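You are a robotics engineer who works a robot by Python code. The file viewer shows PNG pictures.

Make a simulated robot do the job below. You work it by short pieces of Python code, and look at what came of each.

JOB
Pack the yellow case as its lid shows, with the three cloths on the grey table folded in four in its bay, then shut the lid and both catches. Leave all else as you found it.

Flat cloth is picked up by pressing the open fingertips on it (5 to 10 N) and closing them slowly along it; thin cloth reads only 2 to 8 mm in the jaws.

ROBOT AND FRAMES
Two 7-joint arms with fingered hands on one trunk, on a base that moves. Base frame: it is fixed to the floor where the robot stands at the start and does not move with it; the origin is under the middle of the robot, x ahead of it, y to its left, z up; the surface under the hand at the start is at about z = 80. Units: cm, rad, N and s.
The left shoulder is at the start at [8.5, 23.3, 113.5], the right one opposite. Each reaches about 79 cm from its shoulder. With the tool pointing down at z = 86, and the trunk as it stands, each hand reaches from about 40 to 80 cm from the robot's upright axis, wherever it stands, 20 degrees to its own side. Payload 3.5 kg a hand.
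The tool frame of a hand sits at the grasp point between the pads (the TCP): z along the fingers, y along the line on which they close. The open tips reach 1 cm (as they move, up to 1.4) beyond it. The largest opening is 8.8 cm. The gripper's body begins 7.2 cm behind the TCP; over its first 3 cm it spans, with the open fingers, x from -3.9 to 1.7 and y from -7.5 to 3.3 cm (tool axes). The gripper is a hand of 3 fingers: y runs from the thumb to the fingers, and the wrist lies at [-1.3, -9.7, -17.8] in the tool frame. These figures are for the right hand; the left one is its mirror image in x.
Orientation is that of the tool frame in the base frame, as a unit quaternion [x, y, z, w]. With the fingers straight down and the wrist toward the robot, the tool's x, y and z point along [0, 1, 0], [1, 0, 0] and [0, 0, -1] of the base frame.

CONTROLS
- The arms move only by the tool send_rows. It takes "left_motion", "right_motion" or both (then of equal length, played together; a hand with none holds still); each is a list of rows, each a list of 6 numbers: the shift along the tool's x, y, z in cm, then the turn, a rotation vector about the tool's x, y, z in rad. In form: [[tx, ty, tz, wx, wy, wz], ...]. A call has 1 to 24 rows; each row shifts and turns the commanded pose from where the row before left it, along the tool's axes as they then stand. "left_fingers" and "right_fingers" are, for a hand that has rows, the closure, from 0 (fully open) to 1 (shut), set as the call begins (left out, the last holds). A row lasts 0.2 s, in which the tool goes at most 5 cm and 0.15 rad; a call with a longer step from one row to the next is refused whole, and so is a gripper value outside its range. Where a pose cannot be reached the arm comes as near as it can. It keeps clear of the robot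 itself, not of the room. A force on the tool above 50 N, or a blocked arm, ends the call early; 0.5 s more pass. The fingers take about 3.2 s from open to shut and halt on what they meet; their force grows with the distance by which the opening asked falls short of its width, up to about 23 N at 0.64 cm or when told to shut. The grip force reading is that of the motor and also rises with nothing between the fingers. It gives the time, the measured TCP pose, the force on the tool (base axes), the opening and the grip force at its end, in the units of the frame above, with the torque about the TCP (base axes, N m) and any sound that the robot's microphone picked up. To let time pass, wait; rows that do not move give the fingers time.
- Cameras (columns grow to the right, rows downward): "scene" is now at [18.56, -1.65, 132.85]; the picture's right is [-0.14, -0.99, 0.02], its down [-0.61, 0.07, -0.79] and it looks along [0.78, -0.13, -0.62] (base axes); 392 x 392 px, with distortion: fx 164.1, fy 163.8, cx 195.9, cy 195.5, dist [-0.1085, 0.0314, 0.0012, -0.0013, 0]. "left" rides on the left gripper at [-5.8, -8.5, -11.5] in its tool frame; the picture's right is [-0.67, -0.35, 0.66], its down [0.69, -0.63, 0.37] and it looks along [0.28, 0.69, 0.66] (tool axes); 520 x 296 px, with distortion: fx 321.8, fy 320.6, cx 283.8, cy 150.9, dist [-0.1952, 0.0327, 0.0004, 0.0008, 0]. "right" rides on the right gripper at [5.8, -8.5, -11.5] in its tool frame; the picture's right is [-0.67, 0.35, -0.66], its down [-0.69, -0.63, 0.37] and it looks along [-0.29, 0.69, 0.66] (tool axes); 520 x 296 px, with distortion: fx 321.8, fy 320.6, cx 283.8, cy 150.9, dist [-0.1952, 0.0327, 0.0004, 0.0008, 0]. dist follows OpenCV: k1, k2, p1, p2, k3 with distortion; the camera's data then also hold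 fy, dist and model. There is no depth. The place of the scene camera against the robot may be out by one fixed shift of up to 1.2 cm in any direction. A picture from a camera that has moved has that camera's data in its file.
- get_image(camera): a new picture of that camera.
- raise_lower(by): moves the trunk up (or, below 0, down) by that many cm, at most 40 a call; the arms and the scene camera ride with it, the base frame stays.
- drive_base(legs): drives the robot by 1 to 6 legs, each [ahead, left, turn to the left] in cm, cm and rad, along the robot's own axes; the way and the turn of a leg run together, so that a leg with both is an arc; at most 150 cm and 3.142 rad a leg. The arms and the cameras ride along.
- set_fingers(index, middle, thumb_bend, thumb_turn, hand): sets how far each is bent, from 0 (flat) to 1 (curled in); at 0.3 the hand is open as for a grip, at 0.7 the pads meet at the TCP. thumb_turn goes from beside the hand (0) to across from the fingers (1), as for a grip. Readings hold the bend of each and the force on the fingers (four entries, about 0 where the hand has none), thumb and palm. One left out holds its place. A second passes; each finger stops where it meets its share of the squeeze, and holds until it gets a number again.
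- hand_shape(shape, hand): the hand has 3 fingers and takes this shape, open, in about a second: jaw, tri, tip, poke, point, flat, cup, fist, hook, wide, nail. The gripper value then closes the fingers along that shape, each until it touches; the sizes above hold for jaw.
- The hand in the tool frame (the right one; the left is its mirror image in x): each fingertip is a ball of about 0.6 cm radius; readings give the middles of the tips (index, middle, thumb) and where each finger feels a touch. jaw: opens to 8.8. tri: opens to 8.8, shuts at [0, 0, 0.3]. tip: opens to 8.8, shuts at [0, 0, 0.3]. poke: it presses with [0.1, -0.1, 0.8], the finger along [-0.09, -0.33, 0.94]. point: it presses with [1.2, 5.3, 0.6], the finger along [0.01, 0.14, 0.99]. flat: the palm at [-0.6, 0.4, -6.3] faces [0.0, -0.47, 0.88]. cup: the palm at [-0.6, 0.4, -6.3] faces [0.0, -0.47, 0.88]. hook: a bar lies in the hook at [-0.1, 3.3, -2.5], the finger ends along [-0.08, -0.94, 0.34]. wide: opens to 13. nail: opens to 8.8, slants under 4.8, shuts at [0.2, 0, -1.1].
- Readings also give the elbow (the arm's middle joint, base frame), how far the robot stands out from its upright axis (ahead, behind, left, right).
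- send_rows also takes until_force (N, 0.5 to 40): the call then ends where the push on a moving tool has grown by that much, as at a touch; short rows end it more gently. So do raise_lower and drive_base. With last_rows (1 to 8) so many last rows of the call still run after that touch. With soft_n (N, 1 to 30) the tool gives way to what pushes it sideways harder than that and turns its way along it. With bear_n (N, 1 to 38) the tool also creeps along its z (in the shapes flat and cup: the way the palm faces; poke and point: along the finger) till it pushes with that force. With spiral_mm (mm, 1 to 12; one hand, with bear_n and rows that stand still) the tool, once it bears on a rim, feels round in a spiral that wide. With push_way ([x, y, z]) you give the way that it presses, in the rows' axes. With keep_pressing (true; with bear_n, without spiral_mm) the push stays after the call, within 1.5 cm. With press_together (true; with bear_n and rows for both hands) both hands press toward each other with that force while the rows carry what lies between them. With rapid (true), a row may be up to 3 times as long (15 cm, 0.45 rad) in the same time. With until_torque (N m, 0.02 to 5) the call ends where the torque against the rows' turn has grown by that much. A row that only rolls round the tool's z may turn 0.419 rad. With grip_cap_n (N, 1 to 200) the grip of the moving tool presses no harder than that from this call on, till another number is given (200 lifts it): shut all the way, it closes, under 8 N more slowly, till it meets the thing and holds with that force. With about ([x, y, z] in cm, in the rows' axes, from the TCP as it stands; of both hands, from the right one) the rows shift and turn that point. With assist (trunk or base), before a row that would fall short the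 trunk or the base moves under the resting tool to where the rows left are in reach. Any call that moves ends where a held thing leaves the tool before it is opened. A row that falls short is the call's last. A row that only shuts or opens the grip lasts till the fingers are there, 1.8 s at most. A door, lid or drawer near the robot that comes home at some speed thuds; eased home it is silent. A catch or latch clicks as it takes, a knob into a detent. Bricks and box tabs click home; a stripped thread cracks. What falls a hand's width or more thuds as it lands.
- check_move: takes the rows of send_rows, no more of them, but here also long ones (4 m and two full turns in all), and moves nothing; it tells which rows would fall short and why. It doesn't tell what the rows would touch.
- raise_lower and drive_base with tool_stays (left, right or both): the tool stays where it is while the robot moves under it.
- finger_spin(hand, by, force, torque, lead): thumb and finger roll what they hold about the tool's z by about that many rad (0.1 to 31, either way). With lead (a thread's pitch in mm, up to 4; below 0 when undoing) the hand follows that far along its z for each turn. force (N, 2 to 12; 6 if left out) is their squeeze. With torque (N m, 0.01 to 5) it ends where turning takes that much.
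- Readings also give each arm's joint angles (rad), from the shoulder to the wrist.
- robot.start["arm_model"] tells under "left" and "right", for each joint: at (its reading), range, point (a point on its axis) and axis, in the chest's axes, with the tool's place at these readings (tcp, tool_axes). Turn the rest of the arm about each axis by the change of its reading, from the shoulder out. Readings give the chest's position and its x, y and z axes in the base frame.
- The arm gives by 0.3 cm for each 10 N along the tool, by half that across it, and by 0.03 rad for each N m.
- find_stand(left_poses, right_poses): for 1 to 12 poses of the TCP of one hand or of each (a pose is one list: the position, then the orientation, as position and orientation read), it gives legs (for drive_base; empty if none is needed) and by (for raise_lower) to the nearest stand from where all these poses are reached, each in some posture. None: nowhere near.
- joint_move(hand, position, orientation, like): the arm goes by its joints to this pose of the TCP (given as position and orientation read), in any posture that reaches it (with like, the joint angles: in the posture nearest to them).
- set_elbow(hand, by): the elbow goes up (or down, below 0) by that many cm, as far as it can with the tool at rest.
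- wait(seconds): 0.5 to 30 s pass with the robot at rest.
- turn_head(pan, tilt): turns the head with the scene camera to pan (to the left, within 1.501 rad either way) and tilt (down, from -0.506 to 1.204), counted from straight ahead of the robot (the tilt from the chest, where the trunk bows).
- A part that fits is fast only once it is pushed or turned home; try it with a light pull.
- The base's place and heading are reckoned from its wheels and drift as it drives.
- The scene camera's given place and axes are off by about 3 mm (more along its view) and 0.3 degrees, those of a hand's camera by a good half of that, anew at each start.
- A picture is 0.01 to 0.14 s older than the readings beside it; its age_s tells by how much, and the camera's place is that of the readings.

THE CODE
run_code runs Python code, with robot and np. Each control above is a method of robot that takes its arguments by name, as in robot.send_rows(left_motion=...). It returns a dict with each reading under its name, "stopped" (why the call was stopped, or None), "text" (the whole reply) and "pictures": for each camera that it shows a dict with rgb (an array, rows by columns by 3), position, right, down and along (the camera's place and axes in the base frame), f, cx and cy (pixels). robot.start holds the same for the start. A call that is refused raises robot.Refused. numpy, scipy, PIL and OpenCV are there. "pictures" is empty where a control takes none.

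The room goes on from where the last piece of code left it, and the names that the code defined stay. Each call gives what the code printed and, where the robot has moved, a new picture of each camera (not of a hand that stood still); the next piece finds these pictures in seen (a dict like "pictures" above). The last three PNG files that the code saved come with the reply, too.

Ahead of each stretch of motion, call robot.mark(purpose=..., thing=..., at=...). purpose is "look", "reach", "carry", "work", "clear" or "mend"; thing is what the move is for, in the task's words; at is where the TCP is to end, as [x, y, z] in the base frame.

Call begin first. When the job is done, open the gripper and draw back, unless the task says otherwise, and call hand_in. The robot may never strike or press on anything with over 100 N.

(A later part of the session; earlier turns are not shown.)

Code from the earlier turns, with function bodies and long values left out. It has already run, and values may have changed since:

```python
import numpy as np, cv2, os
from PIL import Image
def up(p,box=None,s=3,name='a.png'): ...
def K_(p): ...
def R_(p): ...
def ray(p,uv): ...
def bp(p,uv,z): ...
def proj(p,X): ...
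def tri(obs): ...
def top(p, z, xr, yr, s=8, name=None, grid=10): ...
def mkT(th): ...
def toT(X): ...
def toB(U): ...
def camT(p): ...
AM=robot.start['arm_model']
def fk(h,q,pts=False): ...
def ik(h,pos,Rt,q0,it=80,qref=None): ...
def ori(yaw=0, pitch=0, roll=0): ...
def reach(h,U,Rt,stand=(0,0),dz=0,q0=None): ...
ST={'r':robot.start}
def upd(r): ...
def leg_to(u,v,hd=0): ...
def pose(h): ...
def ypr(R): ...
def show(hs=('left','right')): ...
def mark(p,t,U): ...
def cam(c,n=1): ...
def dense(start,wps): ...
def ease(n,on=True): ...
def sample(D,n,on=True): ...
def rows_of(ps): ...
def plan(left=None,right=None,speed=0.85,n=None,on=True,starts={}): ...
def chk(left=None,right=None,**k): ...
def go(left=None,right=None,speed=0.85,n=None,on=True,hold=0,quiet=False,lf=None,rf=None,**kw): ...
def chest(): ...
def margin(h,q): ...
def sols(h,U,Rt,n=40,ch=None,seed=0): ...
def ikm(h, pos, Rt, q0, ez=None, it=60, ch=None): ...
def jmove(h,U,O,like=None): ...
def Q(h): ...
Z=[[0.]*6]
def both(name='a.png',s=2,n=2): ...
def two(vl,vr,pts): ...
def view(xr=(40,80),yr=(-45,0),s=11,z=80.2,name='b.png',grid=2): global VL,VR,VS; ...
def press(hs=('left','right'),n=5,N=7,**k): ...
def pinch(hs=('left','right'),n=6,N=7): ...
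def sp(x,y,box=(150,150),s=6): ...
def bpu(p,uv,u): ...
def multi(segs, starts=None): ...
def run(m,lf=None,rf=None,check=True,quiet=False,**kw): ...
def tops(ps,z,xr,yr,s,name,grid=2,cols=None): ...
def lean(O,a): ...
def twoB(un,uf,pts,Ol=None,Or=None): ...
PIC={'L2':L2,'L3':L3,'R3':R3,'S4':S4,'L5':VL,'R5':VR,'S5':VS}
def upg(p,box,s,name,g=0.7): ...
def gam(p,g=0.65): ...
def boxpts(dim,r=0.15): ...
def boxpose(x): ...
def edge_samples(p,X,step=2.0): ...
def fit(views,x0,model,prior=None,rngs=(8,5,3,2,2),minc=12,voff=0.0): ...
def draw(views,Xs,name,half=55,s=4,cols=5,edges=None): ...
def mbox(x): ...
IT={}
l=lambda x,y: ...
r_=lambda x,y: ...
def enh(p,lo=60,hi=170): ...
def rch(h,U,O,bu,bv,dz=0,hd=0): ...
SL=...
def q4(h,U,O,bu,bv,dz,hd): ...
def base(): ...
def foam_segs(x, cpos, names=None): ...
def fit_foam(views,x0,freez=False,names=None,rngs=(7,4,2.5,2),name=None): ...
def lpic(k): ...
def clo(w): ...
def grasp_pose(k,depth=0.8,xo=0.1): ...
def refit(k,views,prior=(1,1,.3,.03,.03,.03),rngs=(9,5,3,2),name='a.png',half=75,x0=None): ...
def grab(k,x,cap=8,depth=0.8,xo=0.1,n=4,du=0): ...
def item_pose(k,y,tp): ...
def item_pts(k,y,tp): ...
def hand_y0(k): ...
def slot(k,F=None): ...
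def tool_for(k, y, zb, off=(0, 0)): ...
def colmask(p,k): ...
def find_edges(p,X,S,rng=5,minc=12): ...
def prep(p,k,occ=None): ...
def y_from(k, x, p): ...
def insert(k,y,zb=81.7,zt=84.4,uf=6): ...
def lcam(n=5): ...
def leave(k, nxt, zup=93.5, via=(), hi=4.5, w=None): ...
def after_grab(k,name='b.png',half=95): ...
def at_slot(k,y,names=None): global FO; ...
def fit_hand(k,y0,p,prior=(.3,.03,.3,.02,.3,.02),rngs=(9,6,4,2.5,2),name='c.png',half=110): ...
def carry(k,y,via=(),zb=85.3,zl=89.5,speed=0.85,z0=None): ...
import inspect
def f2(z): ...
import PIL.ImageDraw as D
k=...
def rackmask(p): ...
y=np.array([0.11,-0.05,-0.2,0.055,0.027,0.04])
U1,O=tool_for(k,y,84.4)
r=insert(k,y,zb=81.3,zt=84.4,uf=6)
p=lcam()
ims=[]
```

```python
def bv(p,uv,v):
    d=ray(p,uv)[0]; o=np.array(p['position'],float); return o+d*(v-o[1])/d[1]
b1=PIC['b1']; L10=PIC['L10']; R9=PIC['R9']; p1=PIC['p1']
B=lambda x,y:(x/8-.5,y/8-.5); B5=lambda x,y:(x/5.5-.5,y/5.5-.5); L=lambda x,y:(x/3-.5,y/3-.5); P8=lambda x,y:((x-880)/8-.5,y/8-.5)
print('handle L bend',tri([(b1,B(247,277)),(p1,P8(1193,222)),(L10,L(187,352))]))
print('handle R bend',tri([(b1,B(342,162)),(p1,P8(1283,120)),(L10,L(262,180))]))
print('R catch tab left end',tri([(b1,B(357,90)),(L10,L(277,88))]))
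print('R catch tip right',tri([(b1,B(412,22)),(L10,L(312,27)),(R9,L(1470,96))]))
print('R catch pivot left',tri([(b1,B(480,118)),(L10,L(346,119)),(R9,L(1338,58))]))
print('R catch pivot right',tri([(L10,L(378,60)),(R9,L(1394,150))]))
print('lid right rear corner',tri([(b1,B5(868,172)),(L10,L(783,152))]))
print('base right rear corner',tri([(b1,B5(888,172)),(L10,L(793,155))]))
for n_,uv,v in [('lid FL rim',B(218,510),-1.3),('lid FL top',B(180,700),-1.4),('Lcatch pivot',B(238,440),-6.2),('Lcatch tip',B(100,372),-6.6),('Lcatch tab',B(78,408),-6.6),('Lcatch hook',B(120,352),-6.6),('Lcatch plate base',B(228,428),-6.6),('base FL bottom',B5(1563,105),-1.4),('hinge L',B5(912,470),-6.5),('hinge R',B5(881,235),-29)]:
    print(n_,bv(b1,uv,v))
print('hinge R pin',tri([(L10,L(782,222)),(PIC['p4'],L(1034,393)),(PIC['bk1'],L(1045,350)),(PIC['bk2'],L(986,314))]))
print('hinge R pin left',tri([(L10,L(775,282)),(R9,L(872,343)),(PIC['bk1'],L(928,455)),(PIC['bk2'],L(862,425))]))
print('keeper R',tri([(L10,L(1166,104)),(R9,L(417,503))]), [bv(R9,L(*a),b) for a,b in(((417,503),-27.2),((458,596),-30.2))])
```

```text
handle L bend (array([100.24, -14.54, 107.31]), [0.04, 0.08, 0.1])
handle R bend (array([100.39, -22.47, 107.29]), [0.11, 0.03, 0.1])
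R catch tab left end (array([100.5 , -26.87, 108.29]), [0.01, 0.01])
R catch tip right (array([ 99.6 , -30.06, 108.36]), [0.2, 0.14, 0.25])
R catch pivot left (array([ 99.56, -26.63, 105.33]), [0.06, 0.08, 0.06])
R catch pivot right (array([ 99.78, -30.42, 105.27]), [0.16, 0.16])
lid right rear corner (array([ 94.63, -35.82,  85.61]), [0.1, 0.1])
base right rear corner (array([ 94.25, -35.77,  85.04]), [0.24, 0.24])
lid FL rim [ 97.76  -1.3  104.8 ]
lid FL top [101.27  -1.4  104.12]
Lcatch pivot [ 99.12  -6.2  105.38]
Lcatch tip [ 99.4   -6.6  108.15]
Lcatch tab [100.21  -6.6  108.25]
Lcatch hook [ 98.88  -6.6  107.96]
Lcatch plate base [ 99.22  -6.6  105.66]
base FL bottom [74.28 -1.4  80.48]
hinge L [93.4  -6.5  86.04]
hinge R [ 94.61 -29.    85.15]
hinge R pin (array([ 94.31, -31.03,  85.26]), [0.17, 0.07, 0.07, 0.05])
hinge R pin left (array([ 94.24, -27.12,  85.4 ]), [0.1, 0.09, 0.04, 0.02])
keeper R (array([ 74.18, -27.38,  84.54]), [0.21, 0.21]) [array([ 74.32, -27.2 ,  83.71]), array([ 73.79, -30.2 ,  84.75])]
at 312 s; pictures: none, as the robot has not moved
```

```python
for q,uvs in ((L10,[L(778,10),L(762,125)]),(b1,[B5(832,10),B5(838,150)]),(PIC['bk1'],[L(1150,120),L(1250,10)]),(PIC['p3'],[L(1207,178),L(1360,8)])):
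    print([np.round(bp(q,uv,80.05),1) for uv in uvs])
import types
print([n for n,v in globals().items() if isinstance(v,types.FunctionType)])
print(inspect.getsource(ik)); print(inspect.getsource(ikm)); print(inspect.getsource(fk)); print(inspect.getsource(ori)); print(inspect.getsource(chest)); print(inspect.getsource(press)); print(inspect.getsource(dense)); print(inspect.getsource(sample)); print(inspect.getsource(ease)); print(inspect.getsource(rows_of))
print(ST['r']['text'])
```

```text
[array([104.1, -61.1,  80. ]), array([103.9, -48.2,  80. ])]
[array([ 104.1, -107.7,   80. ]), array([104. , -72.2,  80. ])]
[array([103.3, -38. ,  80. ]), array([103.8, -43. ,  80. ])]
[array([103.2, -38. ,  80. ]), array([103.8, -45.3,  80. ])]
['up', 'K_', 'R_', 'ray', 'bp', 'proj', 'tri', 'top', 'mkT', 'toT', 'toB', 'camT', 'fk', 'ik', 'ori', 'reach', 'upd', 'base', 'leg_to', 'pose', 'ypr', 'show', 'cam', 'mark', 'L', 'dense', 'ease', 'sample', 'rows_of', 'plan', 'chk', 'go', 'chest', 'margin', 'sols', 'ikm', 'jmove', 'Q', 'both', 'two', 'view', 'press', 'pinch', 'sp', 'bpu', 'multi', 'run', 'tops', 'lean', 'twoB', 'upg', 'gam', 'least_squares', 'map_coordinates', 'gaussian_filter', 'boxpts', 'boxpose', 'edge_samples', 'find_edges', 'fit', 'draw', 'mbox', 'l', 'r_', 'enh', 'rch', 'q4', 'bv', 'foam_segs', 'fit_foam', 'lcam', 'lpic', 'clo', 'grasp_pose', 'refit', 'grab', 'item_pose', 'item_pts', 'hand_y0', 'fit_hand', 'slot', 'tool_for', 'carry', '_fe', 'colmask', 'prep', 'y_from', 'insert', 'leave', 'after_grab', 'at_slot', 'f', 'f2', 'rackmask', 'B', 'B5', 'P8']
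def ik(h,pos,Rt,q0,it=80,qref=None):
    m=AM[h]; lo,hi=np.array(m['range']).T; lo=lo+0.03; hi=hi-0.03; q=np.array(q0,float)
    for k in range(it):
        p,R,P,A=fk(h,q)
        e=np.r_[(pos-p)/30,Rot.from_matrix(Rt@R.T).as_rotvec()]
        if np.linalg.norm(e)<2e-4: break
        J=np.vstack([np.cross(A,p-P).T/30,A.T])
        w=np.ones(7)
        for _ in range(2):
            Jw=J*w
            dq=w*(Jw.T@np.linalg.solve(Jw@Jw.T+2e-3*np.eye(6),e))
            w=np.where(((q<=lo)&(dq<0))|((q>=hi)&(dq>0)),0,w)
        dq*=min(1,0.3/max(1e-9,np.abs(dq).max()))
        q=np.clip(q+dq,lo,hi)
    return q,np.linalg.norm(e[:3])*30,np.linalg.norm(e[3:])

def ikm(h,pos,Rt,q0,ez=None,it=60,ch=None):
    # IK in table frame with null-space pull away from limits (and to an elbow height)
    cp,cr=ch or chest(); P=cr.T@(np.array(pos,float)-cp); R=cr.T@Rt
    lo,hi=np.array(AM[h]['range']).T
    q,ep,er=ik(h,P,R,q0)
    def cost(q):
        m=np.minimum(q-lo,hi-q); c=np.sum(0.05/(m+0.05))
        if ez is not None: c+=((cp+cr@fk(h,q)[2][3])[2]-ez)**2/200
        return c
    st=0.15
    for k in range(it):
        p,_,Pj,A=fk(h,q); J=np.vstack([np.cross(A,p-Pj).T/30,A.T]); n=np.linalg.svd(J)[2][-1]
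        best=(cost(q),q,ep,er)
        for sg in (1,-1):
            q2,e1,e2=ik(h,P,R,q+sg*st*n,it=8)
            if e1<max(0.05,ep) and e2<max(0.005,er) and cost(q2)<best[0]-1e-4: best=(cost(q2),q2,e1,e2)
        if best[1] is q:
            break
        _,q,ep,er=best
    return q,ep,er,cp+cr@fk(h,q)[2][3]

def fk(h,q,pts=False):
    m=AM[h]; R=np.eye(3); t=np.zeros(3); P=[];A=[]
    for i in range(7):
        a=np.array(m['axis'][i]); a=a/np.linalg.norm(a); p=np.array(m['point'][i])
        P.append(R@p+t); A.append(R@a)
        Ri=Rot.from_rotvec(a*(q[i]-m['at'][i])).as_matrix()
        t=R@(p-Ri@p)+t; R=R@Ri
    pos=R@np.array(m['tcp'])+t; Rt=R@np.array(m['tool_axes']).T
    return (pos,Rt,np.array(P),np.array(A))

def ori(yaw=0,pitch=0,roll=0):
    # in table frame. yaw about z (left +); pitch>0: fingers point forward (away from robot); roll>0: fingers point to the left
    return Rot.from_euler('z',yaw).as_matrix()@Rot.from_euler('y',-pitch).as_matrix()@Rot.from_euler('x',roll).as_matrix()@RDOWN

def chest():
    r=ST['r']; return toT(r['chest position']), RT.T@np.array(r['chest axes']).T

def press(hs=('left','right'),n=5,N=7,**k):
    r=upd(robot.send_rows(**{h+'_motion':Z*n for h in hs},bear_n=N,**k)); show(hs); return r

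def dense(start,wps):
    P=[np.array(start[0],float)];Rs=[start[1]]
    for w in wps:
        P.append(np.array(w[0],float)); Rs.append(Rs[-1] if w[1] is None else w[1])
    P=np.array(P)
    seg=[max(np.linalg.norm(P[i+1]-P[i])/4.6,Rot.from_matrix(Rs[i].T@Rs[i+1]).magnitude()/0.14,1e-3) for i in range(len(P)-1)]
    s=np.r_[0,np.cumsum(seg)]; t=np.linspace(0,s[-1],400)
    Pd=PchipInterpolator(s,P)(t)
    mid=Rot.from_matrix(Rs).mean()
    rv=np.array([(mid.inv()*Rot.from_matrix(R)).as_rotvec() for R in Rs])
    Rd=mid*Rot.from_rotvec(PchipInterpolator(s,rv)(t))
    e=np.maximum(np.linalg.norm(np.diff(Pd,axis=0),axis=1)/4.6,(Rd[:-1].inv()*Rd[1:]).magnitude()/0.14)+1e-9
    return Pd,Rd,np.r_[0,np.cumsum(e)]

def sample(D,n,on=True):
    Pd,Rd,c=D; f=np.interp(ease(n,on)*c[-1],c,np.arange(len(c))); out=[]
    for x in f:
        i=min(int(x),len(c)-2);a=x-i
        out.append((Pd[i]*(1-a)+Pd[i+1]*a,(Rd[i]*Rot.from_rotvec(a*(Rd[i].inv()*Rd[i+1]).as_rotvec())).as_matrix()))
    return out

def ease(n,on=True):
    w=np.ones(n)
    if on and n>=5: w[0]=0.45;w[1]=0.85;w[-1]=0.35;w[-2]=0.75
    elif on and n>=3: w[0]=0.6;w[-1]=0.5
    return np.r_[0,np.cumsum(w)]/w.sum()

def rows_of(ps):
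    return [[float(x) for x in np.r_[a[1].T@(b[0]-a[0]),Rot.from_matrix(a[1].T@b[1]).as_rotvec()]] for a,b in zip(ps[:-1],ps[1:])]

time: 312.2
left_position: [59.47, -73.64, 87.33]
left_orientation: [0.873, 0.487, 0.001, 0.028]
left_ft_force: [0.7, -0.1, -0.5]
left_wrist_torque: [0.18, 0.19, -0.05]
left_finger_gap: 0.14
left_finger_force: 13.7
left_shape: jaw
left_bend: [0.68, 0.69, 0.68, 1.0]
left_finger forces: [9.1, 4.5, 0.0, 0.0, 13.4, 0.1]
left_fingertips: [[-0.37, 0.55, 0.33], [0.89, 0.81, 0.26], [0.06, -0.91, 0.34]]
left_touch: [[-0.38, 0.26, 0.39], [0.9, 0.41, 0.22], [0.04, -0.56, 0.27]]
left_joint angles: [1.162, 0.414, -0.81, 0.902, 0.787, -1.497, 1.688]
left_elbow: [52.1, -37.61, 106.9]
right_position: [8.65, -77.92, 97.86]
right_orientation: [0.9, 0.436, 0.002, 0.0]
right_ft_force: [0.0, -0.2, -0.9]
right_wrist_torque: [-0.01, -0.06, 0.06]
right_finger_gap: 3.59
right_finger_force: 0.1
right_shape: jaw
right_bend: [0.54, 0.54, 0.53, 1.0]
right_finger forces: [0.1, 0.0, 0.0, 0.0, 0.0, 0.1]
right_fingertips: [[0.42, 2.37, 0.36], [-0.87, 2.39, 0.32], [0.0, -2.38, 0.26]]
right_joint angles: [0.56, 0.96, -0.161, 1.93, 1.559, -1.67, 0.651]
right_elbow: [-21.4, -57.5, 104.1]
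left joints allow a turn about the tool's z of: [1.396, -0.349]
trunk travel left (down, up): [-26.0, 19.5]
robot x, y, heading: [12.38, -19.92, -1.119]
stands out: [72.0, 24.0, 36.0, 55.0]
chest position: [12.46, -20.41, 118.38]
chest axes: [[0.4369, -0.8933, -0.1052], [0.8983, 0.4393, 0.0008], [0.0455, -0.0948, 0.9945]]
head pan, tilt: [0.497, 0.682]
at 312 s; pictures: none, as the robot has not moved
```

```python
HG=np.array([94.18,-18.5,85.33]); RH=22.97; PH0=np.radians(105.4); PH1=np.radians(5.1)
def bar(ph): return HG+RH*np.array([-np.cos(ph),0,np.sin(ph)])
def lidpose(ph,pit,yaw=0.01,d=0.9):
    O=ori(yaw,pit,0); return bar(ph)+O[:,2]*d,O
print(AM['left']['range'])
def trace(h,poses,q0,ch=None,show_=True):
    cp,cr=ch or chest(); q=np.array(q0); lo,hi=np.array(AM[h]['range']).T; out=[]
    for U,O in poses:
        q,ep,er,el=ikm(h,U,O,q,it=4,ch=ch); m=np.minimum(q-lo,hi-q)
        out.append((ep,er,m.min()))
        if show_: print(np.round(U,1),'err %.2f %.3f'%(ep,er),'marg %.2f j%d'%(m.min(),m.argmin()),np.round(q,2),'elb',np.round(el,0))
    return q,np.array(out)
for p0,p1_ in((40,40),(40,25),(50,50)):
    print(p0,p1_)
    ps=[(np.array([90.3,-26.5,93]),ori(0.03,0.1)),(np.array([90.5,-23,102]),ori(0.02,0.4))]+[lidpose(PH0+(PH1-PH0)*t,np.radians(p0+(p1_-p0)*t)) for t in np.linspace(0,1,7)]
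    trace('left',ps,Q('left'))
```

```text
[[-1.15192, 2.96706], [-0.40143, 2.56563], [-2.56563, 2.56563], [0.03491, 2.51327], [-2.86234, 2.86234], [-2.86234, 2.86234], [-3.00197, 3.00197]]
40 40
[ 90.3 -26.5  93. ] err 0.00 0.000 marg 0.79 j1 [ 1.11  0.39 -0.57  1.07  0.68 -1.72  1.63] elb [ 64.  -1. 106.]
[ 90.5 -23.  102. ] err 0.00 0.000 marg 0.81 j1 [ 0.98  0.41 -0.4   1.46  0.42 -1.87  1.57] elb [ 63.   2. 103.]
[100.9 -18.5 106.8] err 0.00 0.000 marg 0.93 j1 [ 1.02  0.52 -0.35  1.26  0.06 -1.35  1.39] elb [ 65.   4. 105.]
[ 94.2 -18.5 107.6] err 0.00 0.000 marg 0.87 j1 [ 0.89  0.47 -0.3   1.58  0.1  -1.61  1.4 ] elb [ 63.   5. 102.]
[ 87.6 -18.5 106.5] err 0.00 0.000 marg 0.69 j3 [ 0.77  0.39 -0.31  1.83  0.08 -1.8   1.42] elb [60.  5. 98.]
[ 81.7 -18.5 103.5] err 0.00 0.000 marg 0.52 j3 [ 0.64  0.32 -0.39  1.99 -0.01 -1.91  1.48] elb [56.  5. 95.]
[ 76.8 -18.5  99. ] err 0.00 0.000 marg 0.45 j3 [ 0.5   0.28 -0.51  2.06 -0.14 -1.93  1.57] elb [53.  7. 92.]
[ 73.4 -18.5  93.2] err 0.00 0.000 marg 0.49 j3 [ 0.38  0.28 -0.64  2.03 -0.28 -1.88  1.7 ] elb [49.  9. 90.]
[ 71.9 -18.5  86.7] err 0.00 0.000 marg 0.62 j3 [ 0.31  0.29 -0.74  1.89 -0.39 -1.8   1.86] elb [48. 10. 90.]
40 25
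[ 90.3 -26.5  93. ] err 0.00 0.000 marg 0.79 j1 [ 1.11  0.39 -0.57  1.07  0.68 -1.72  1.63] elb [ 64.  -1. 106.]
[ 90.5 -23.  102. ] err 0.00 0.000 marg 0.81 j1 [ 0.98  0.41 -0.4   1.46  0.42 -1.87  1.57] elb [ 63.   2. 103.]
[100.9 -18.5 106.8] err 0.00 0.000 marg 0.93 j1 [ 1.02  0.52 -0.35  1.26  0.06 -1.35  1.39] elb [ 65.   4. 105.]
[ 94.2 -18.5 107.6] err 0.00 0.000 marg 0.86 j1 [ 0.91  0.46 -0.28  1.57  0.15 -1.65  1.38] elb [ 63.   4. 102.]
[ 87.6 -18.5 106.4] err 0.00 0.000 marg 0.70 j3 [ 0.82  0.43 -0.32  1.81  0.24 -1.92  1.48] elb [61.  5. 99.]
[ 81.6 -18.5 103.4] err 0.00 0.000 marg 0.53 j3 [ 0.67  0.26 -0.31  1.98  0.14 -2.02  1.44] elb [56.  3. 95.]
[ 76.7 -18.5  98.9] err 0.00 0.000 marg 0.45 j3 [ 0.53  0.2  -0.4   2.06  0.06 -2.06  1.5 ] elb [52.  4. 92.]
[ 73.3 -18.5  93.1] err 0.00 0.000 marg 0.45 j3 [ 0.4   0.2  -0.51  2.06 -0.02 -2.01  1.59] elb [49.  7. 90.]
[ 71.7 -18.5  86.6] err 0.00 0.000 marg 0.55 j3 [ 0.32  0.23 -0.59  1.96 -0.08 -1.9   1.7 ] elb [47.  9. 90.]
50 50
[ 90.3 -26.5  93. ] err 0.00 0.000 marg 0.79 j1 [ 1.11  0.39 -0.57  1.07  0.68 -1.72  1.63] elb [ 64.  -1. 106.]
[ 90.5 -23.  102. ] err 0.00 0.000 marg 0.81 j1 [ 0.98  0.41 -0.4   1.46  0.42 -1.87  1.57] elb [ 63.   2. 103.]
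[101.  -18.5 106.9] err 0.00 0.000 marg 0.95 j1 [ 0.97  0.55 -0.43  1.28 -0.16 -1.26  1.54] elb [ 65.   5. 104.]
[ 94.3 -18.5 107.7] err 0.00 0.000 marg 0.91 j1 [ 0.84  0.51 -0.39  1.6  -0.11 -1.5   1.5 ] elb [ 63.   6. 101.]
[ 87.8 -18.5 106.6] err 0.00 0.000 marg 0.68 j3 [ 0.72  0.44 -0.4   1.83 -0.14 -1.67  1.5 ] elb [60.  7. 97.]
[ 81.8 -18.5 103.6] err 0.00 0.000 marg 0.54 j3 [ 0.59  0.37 -0.48  1.98 -0.23 -1.77  1.54] elb [56.  7. 94.]
[ 76.9 -18.5  99.1] err 0.00 0.000 marg 0.49 j3 [ 0.46  0.33 -0.6   2.03 -0.37 -1.8   1.63] elb [52.  9. 92.]
[ 73.5 -18.5  93.3] err 0.00 0.000 marg 0.55 j3 [ 0.35  0.31 -0.71  1.97 -0.51 -1.79  1.78] elb [49. 10. 90.]
[ 72.  -18.5  86.8] err 0.00 0.000 marg 0.70 j1 [ 0.29  0.3  -0.79  1.81 -0.63 -1.74  1.96] elb [47. 11. 89.]
at 312 s; pictures: none, as the robot has not moved
```

```python
P,R=pose('left'); Ug,Og=lidpose(PH0,np.radians(40)); Upre=Ug-4.2*Og[:,2]
mark('reach','lid',Ug)
m=multi([dict(left=[(P+[0,0,.15],R)],n=3,on=False),
         dict(left=[(P+[0,0,3.5],R),(np.array([90.3,-25.5,96]),ori(0.03,0.2)),(np.array([91.5,-21.5,105]),ori(0.02,0.5)),(np.array([94.5,-19.2,109.8]),ori(0.01,0.66)),(Upre,Og)])])
r=run(m,lf=clo(2.2))
if r is not None:
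    p=lcam(); PIC['h1']=p; upg(p,(0,0,520,296),3,'a.png')
    s=cam('scene',6); PIC['S11']=s; upg(s,(165,120,275,240),9,'c.png'); print(r['left_fingertips'])
```

```text
rows 13
t 316.8 stopped None base [21.54 -9.61 -0.52] chest [ 21.8   -9.76 118.33]
  left [ 98.11 -18.44 110.01] ypr [0.017, 0.696, -0.004] F [ 0.49 -1.6  -0.4 ] gap 2.35 grip 0.1 ff [0.1, 0.1, 0.1, 0.0, 0.0, 0.1] elb [ 68.01   8.97 113.1 ]
  >> left joints allow a turn about the tool's z of: [2.443, -1.396]
[[-0.45, 1.7, 0.28], [0.89, 1.74, 0.31], [-0.03, -1.82, 0.27]]
at 317 s; pictures: scene, left, a.png, c.png
```

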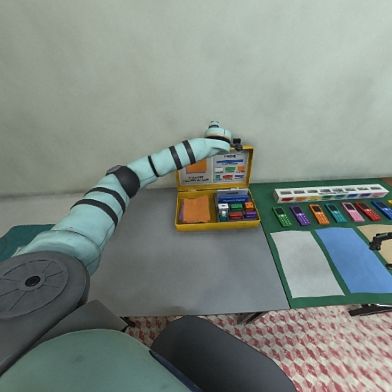

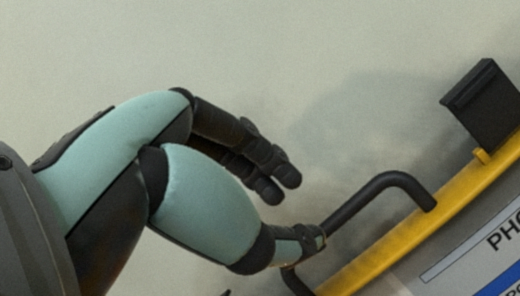

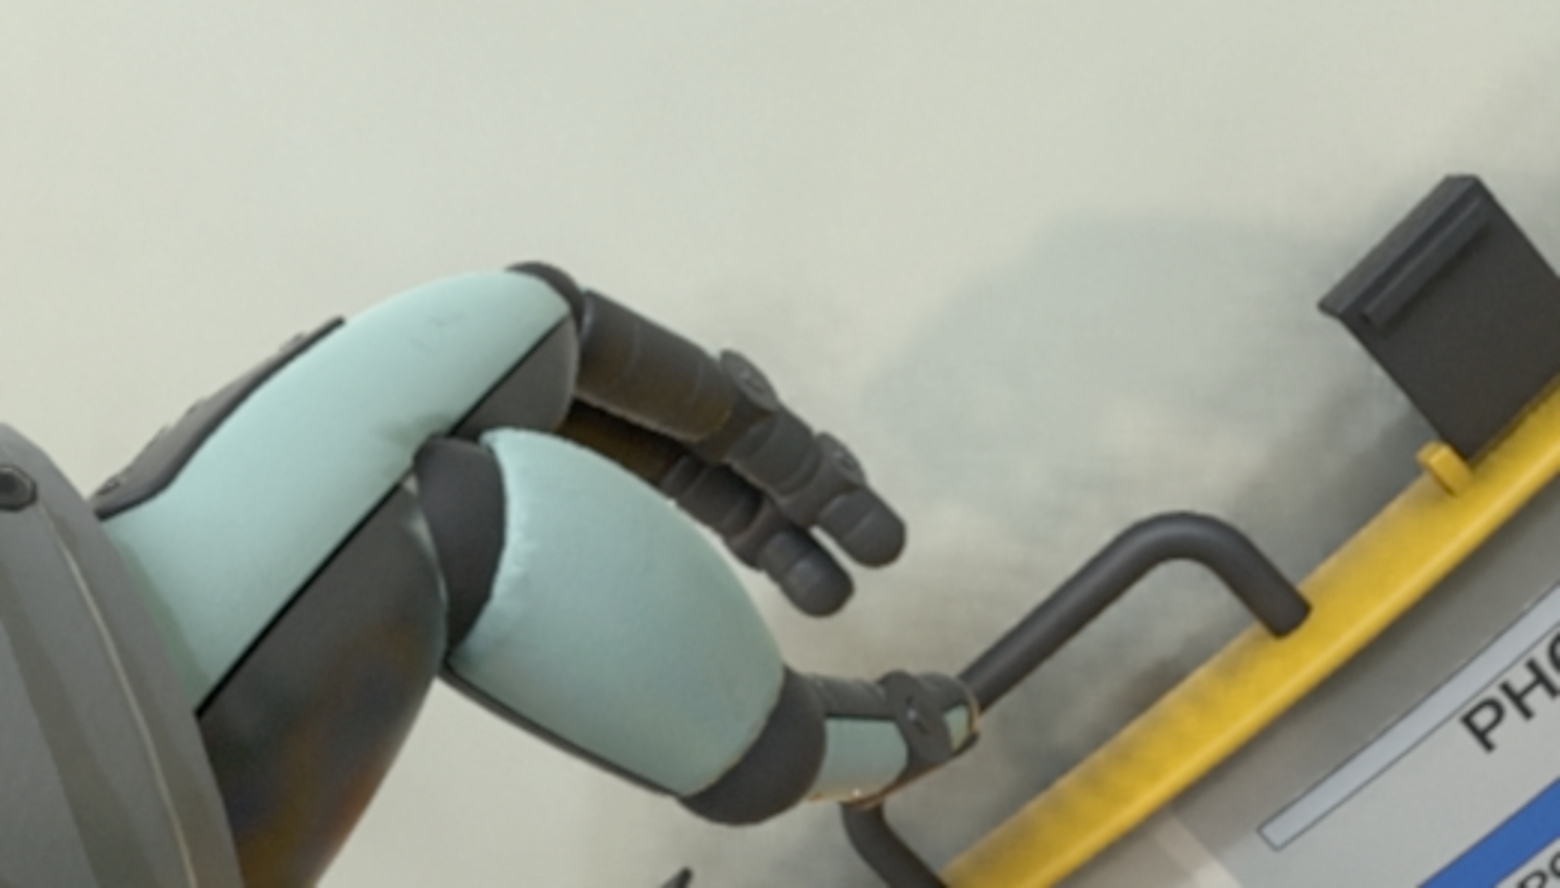

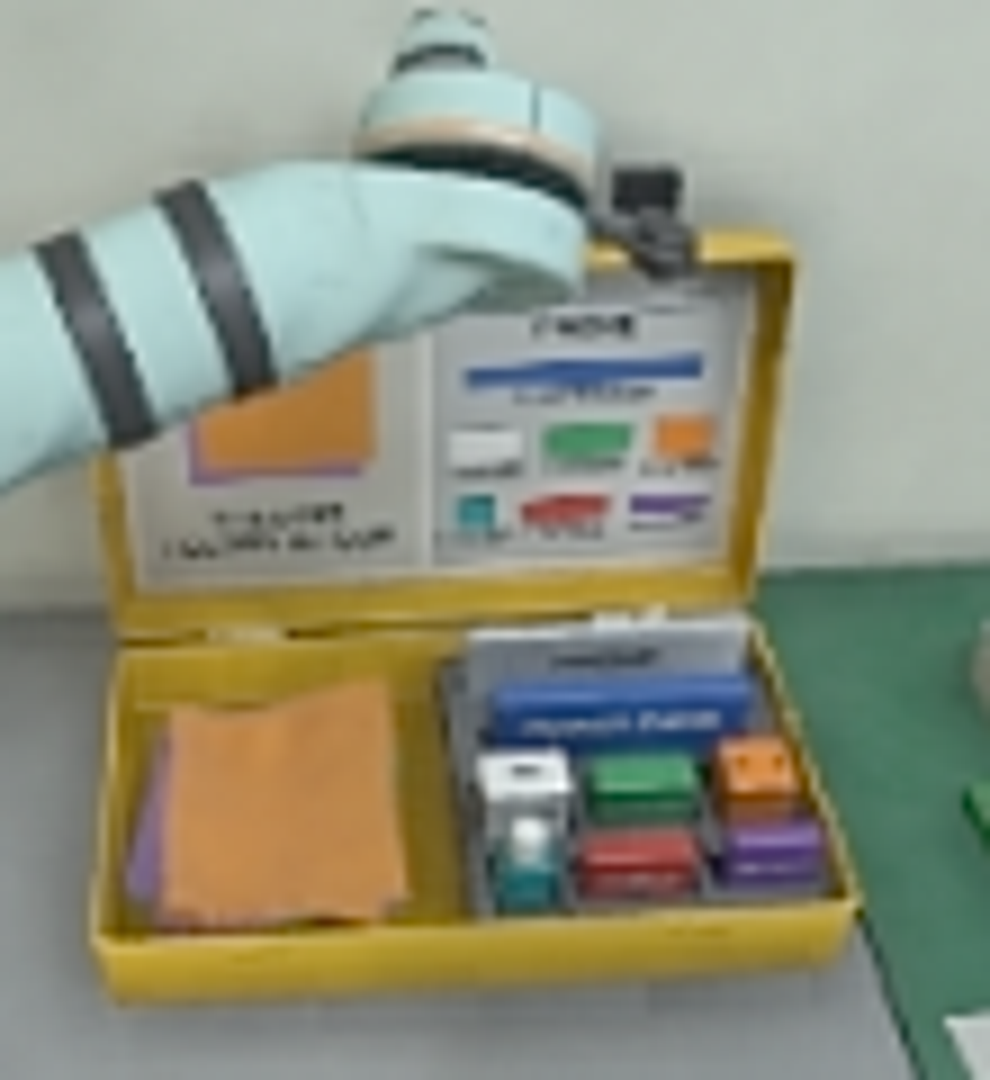

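```python
def dots(p,X,box,s,name,g=0.7,r=2):
    upg(p,box,s,name,g); im=Image.open(name); d=D.Draw(im)
    for uv in proj(p,np.array(X,float)):
        a=((uv[0]+.5-box[0])*s,(uv[1]+.5-box[1])*s); d.ellipse([a[0]-r,a[1]-r,a[0]+r,a[1]+r],fill=(255,0,255))
    im.save(name)
X=[bar(PH0)+[0,v,0] for v in np.linspace(-3.5,3.5,8)]+[[99.45,-26.63,105.33]]+[[97.76+0.01*(-1.3-v),v,104.8] for v in range(-30,-10,2)]
dots(p,X,(260,40,520,296),4,'a.png',r=3)
print('R bend',tri([(b1,B(342,162)),(p1,P8(1283,120)),(L10,L(262,180)),(p,L(1185,533))]))
print('pivot',tri([(b1,B(480,118)),(L10,L(346,119)),(R9,L(1338,58)),(p,L(1433,458))]))
for uv in (L(985,688),L(1130,560)):
    d=ray(p,uv)[0]; o=p['position']; t=(107.5-o[2])/d[2] if abs(d[2])>.2 else None; t2=(100.3-o[0])/d[0]; print(o+d*t2,d)
X=[]
for k_ in SL:
    c,_=slot(k_); d_=IT[k_][3:6]; h=d_[2] if k_!='cleaner' else 6.85
    for sx in(-1,1):
        for sy in(-1,1):
            if k_!='cleaner': X.append([c[0]+sx*d_[0]/2,c[1]+sy*d_[1]/2,80.9+h])
    if k_=='cleaner': X.append([c[0],c[1],80.9+h])
X+=[[74.2,-1.2,85.3],[74.55,-35.9,85.3],[94,-1.2,85.3],[94.3,-35.9,85.3]]
s2=dict(s); s2['position']=np.array(s['position'])+np.array([0.25,0.45,0.25])*0
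dots(s2,X,(210,180,266,230),20,'c.png',r=4)
```

```text
R bend (array([100.41, -22.58, 107.2 ]), [0.21, 0.09, 0.06, 0.31])
pivot (array([ 99.54, -26.62, 105.31]), [0.04, 0.09, 0.08, 0.06])
[100.3  -17.97 107.18] [ 0.88  0.36 -0.32]
[100.3  -21.65 107.23] [ 0.93  0.17 -0.34]
at 317 s; pictures: a.png, c.png
```

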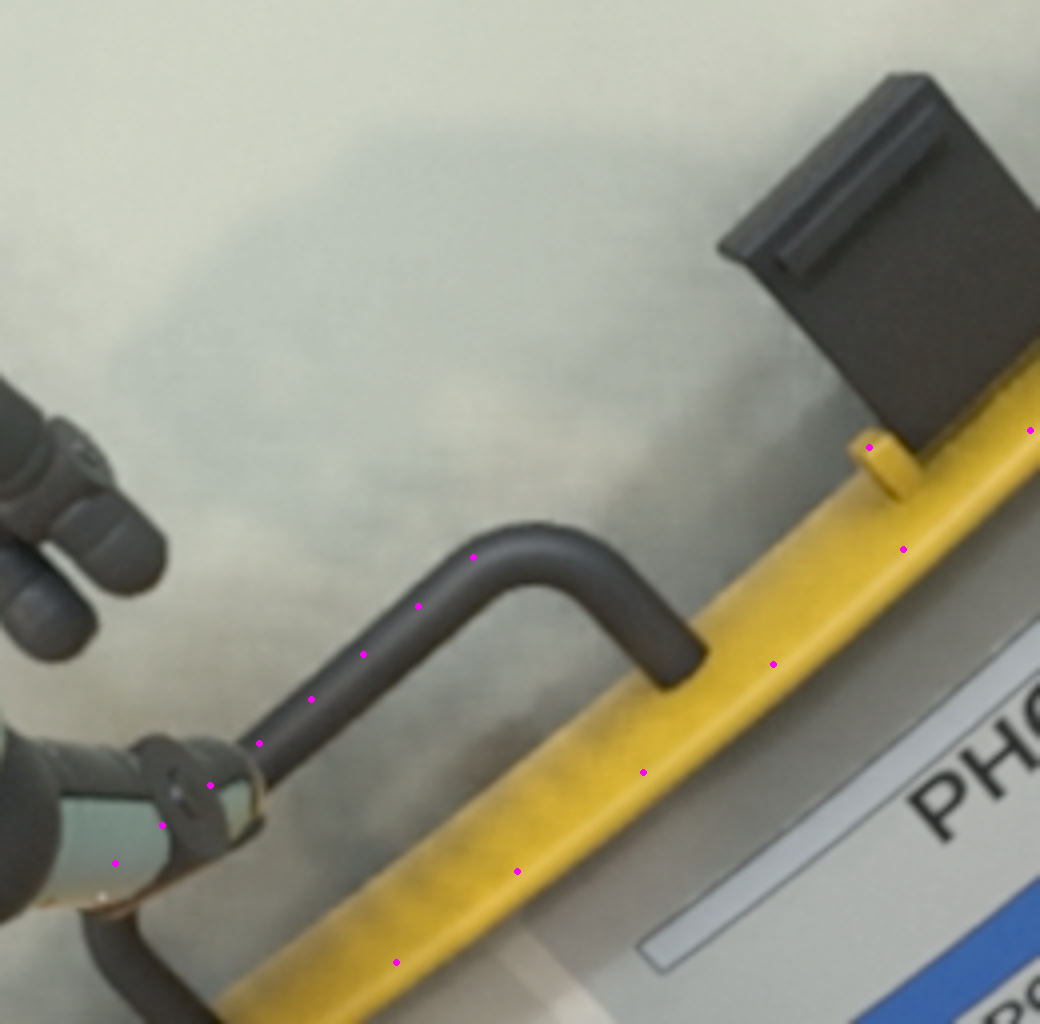

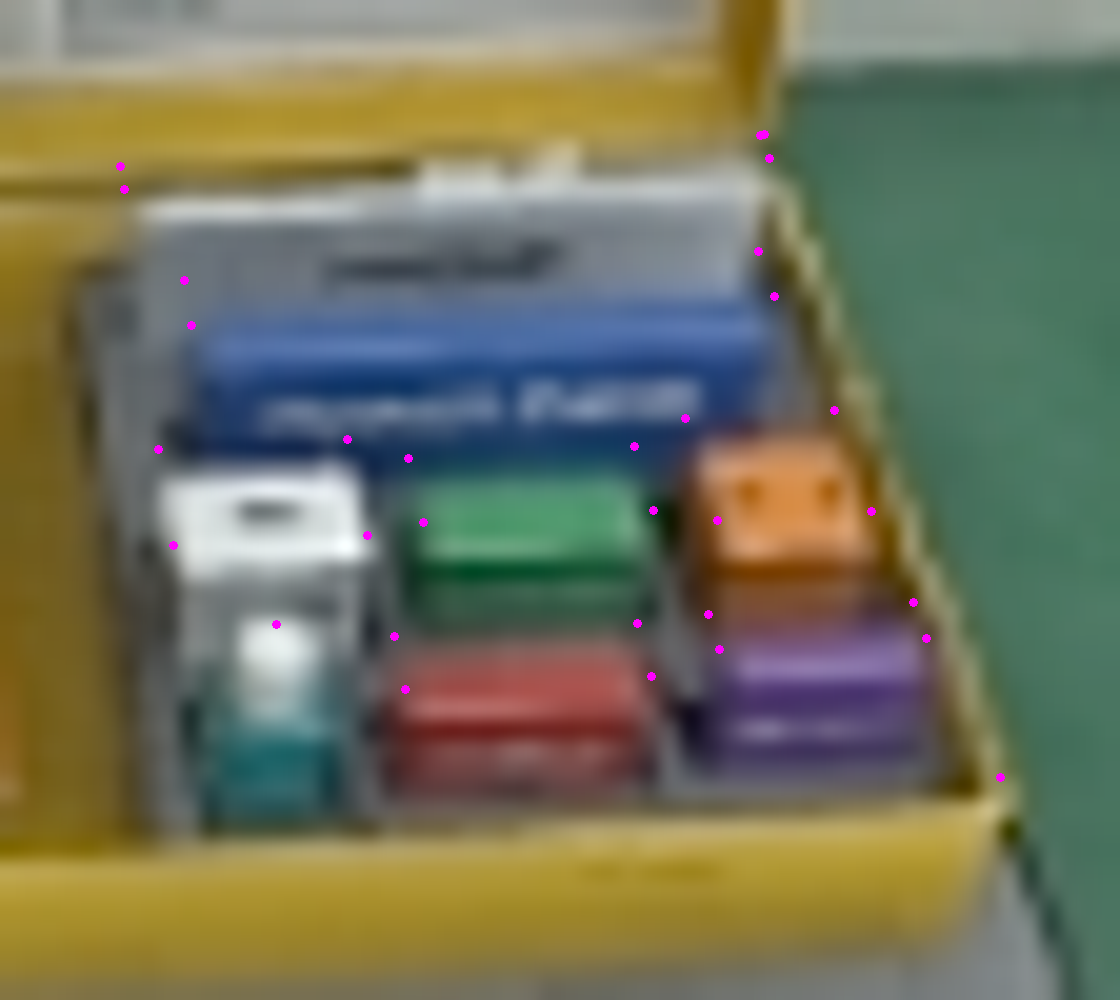

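```python
RH=22.77; PH0=np.radians(105.7); PH1=np.radians(5.4)
Ug,Og=lidpose(PH0,np.radians(40),d=0.7); Ug=Ug+0.2*Og[:,1]
mark('reach','lid',Ug)
r=go(left=[(Ug,Og)],n=4,until_force=7)
if not r['stopped']:
    r=upd(robot.send_rows(left_motion=Z*3,left_fingers=1,grip_cap_n=8)); show(['left']); print(r['left_fingertips'],r['left_touch'])
p=lcam(); PIC['h2']=p; upg(p,(0,0,520,296),3,'a.png')
```

```text
rows 4
t 319.6 stopped None base [21.54 -9.6  -0.52] chest [ 21.8   -9.75 118.33]
  left [100.93 -18.43 106.87] ypr [0.009, 0.697, -0.002] F [ 1.16 -1.51  0.8 ] gap 2.35 grip 0.1 ff [0.0, 0.1, 0.1, 0.0, 0.0, 0.0] elb [ 67.83   8.   112.5 ]
  >> left joints allow a turn about the tool's z of: [1.047, -1.222]
t 322.1 stopped None base [21.62 -9.63 -0.52] chest [ 21.89  -9.78 118.32]
  left [100.94 -18.46 106.82] ypr [0.009, 0.695, -0.003] F [ 0.56 -0.83 -1.1 ] gap 0.0 grip 7.5 ff [4.5, 0.6, 0.0, 0.0, 8.0, 0.0] elb [ 67.83   8.   112.4 ]
  >> left joints allow a turn about the tool's z of: [1.047, -1.222]
[[-0.44, 0.13, 0.24], [0.98, 0.07, 0.17], [0.03, -0.79, 0.26]] [[-0.34, 0.02, -0.42], [0.86, -0.14, -0.41], [-0.04, -0.66, -0.47]]
at 322 s; pictures: scene, left, a.png
```

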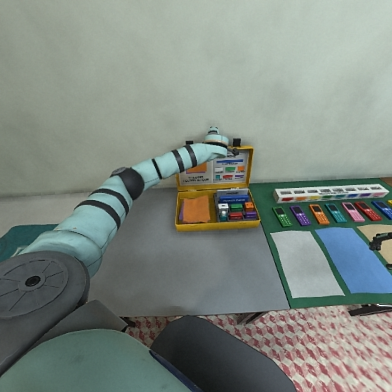

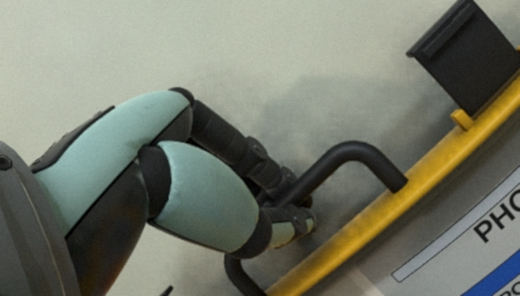

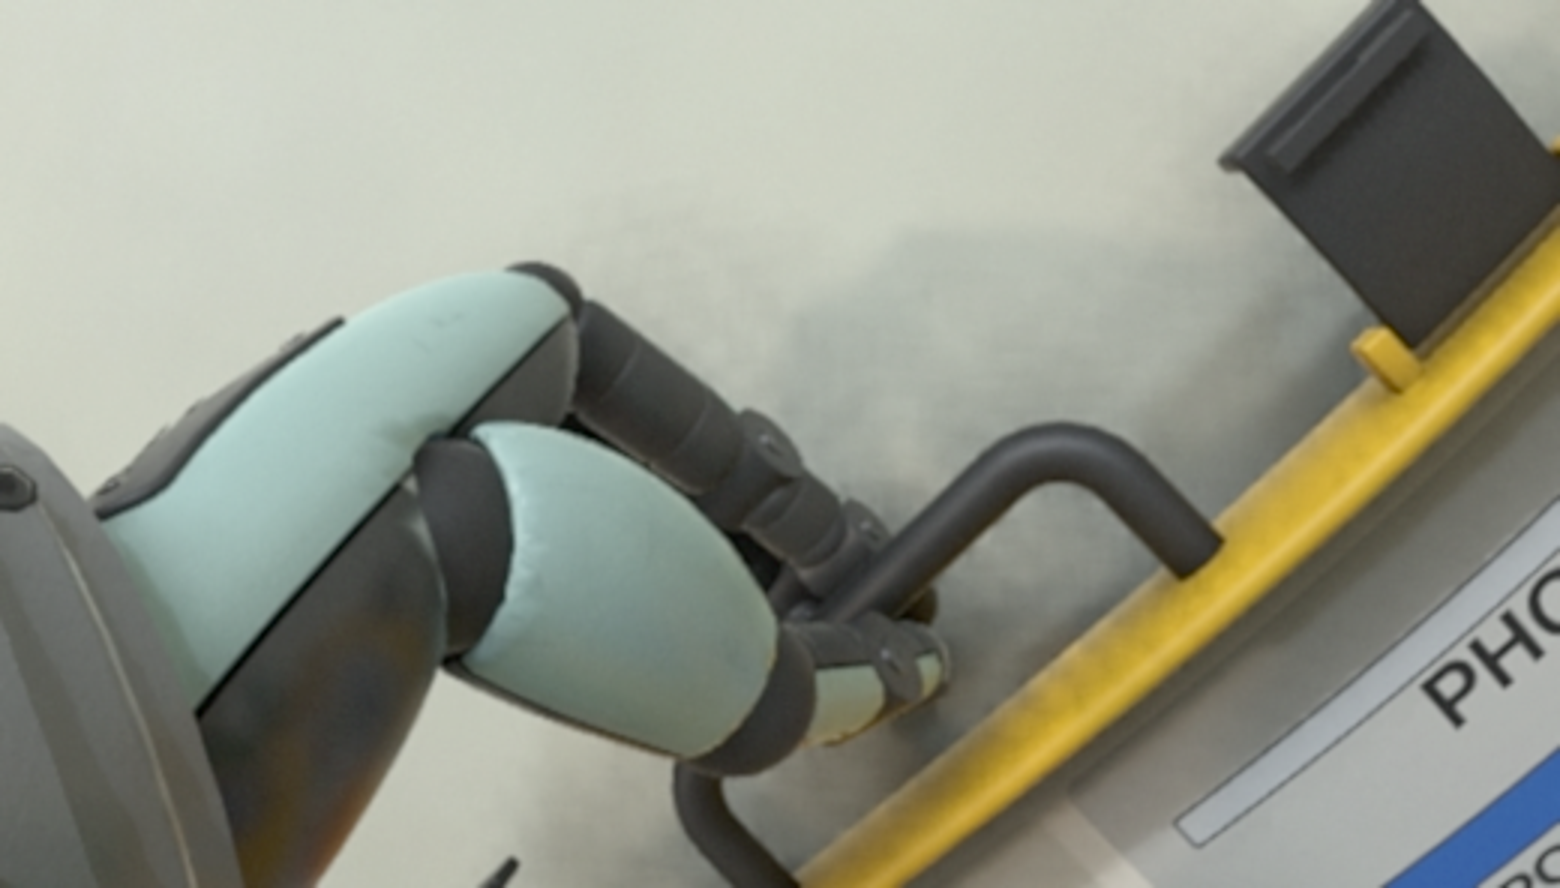

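```python
P,R=pose('left'); BO=np.array([0,-0.3,-0.6]); b0=P+R@BO
HG=np.array([94.22,b0[1],85.33]); RH=float(np.hypot(b0[0]-HG[0],b0[2]-HG[2]))+0.05; PH0=np.arctan2(b0[2]-HG[2],-(b0[0]-HG[0])); print(RH,np.degrees(PH0))
def lp(phd):
    ph=np.radians(phd); pit=np.radians(np.interp(phd,[5,105],[32,40])); O=ori(0.01,pit,0)
    b=bar(ph); b[1]+=0.01*(b[0]-b0[0]); return b-O@BO,O
mark('work','lid',lp(5.5)[0])
m=plan(left=[lp(a) for a in np.linspace(np.degrees(PH0)-5,62,8)],n=9)
r=run(m)
p=lcam(); PIC['h3']=p; upg(p,(0,0,520,296),3,'a.png'); print(r['left_fingertips'],r['left_touch'])
s=cam('scene',4); upg(s,(165,120,275,240),9,'c.png')
```

```text
22.65004607020473 105.68080763036461
rows 9
t 324.2 stopped None base [21.69 -9.59 -0.52] chest [ 21.95  -9.74 118.37]
  left [ 84.26 -18.49 105.12] ypr [0.016, 0.647, 0.001] F [ 3.97 -0.31 -5.8 ] gap 0.0 grip 8.5 ff [3.8, 1.1, 0.0, 0.1, 8.9, 0.0] elb [ 65.2   10.07 105.3 ]
  >> left joints allow a turn about the tool's z of: [5.76, -1.571]
[[-0.5, 0.16, 0.29], [0.85, -0.07, 0.2], [0.02, -1.07, 0.34]] [[-0.63, 0.04, -0.43], [0.8, -0.25, -0.26], [-0.1, -0.85, -0.42]]
at 324 s; pictures: scene, left, a.png, c.png
```

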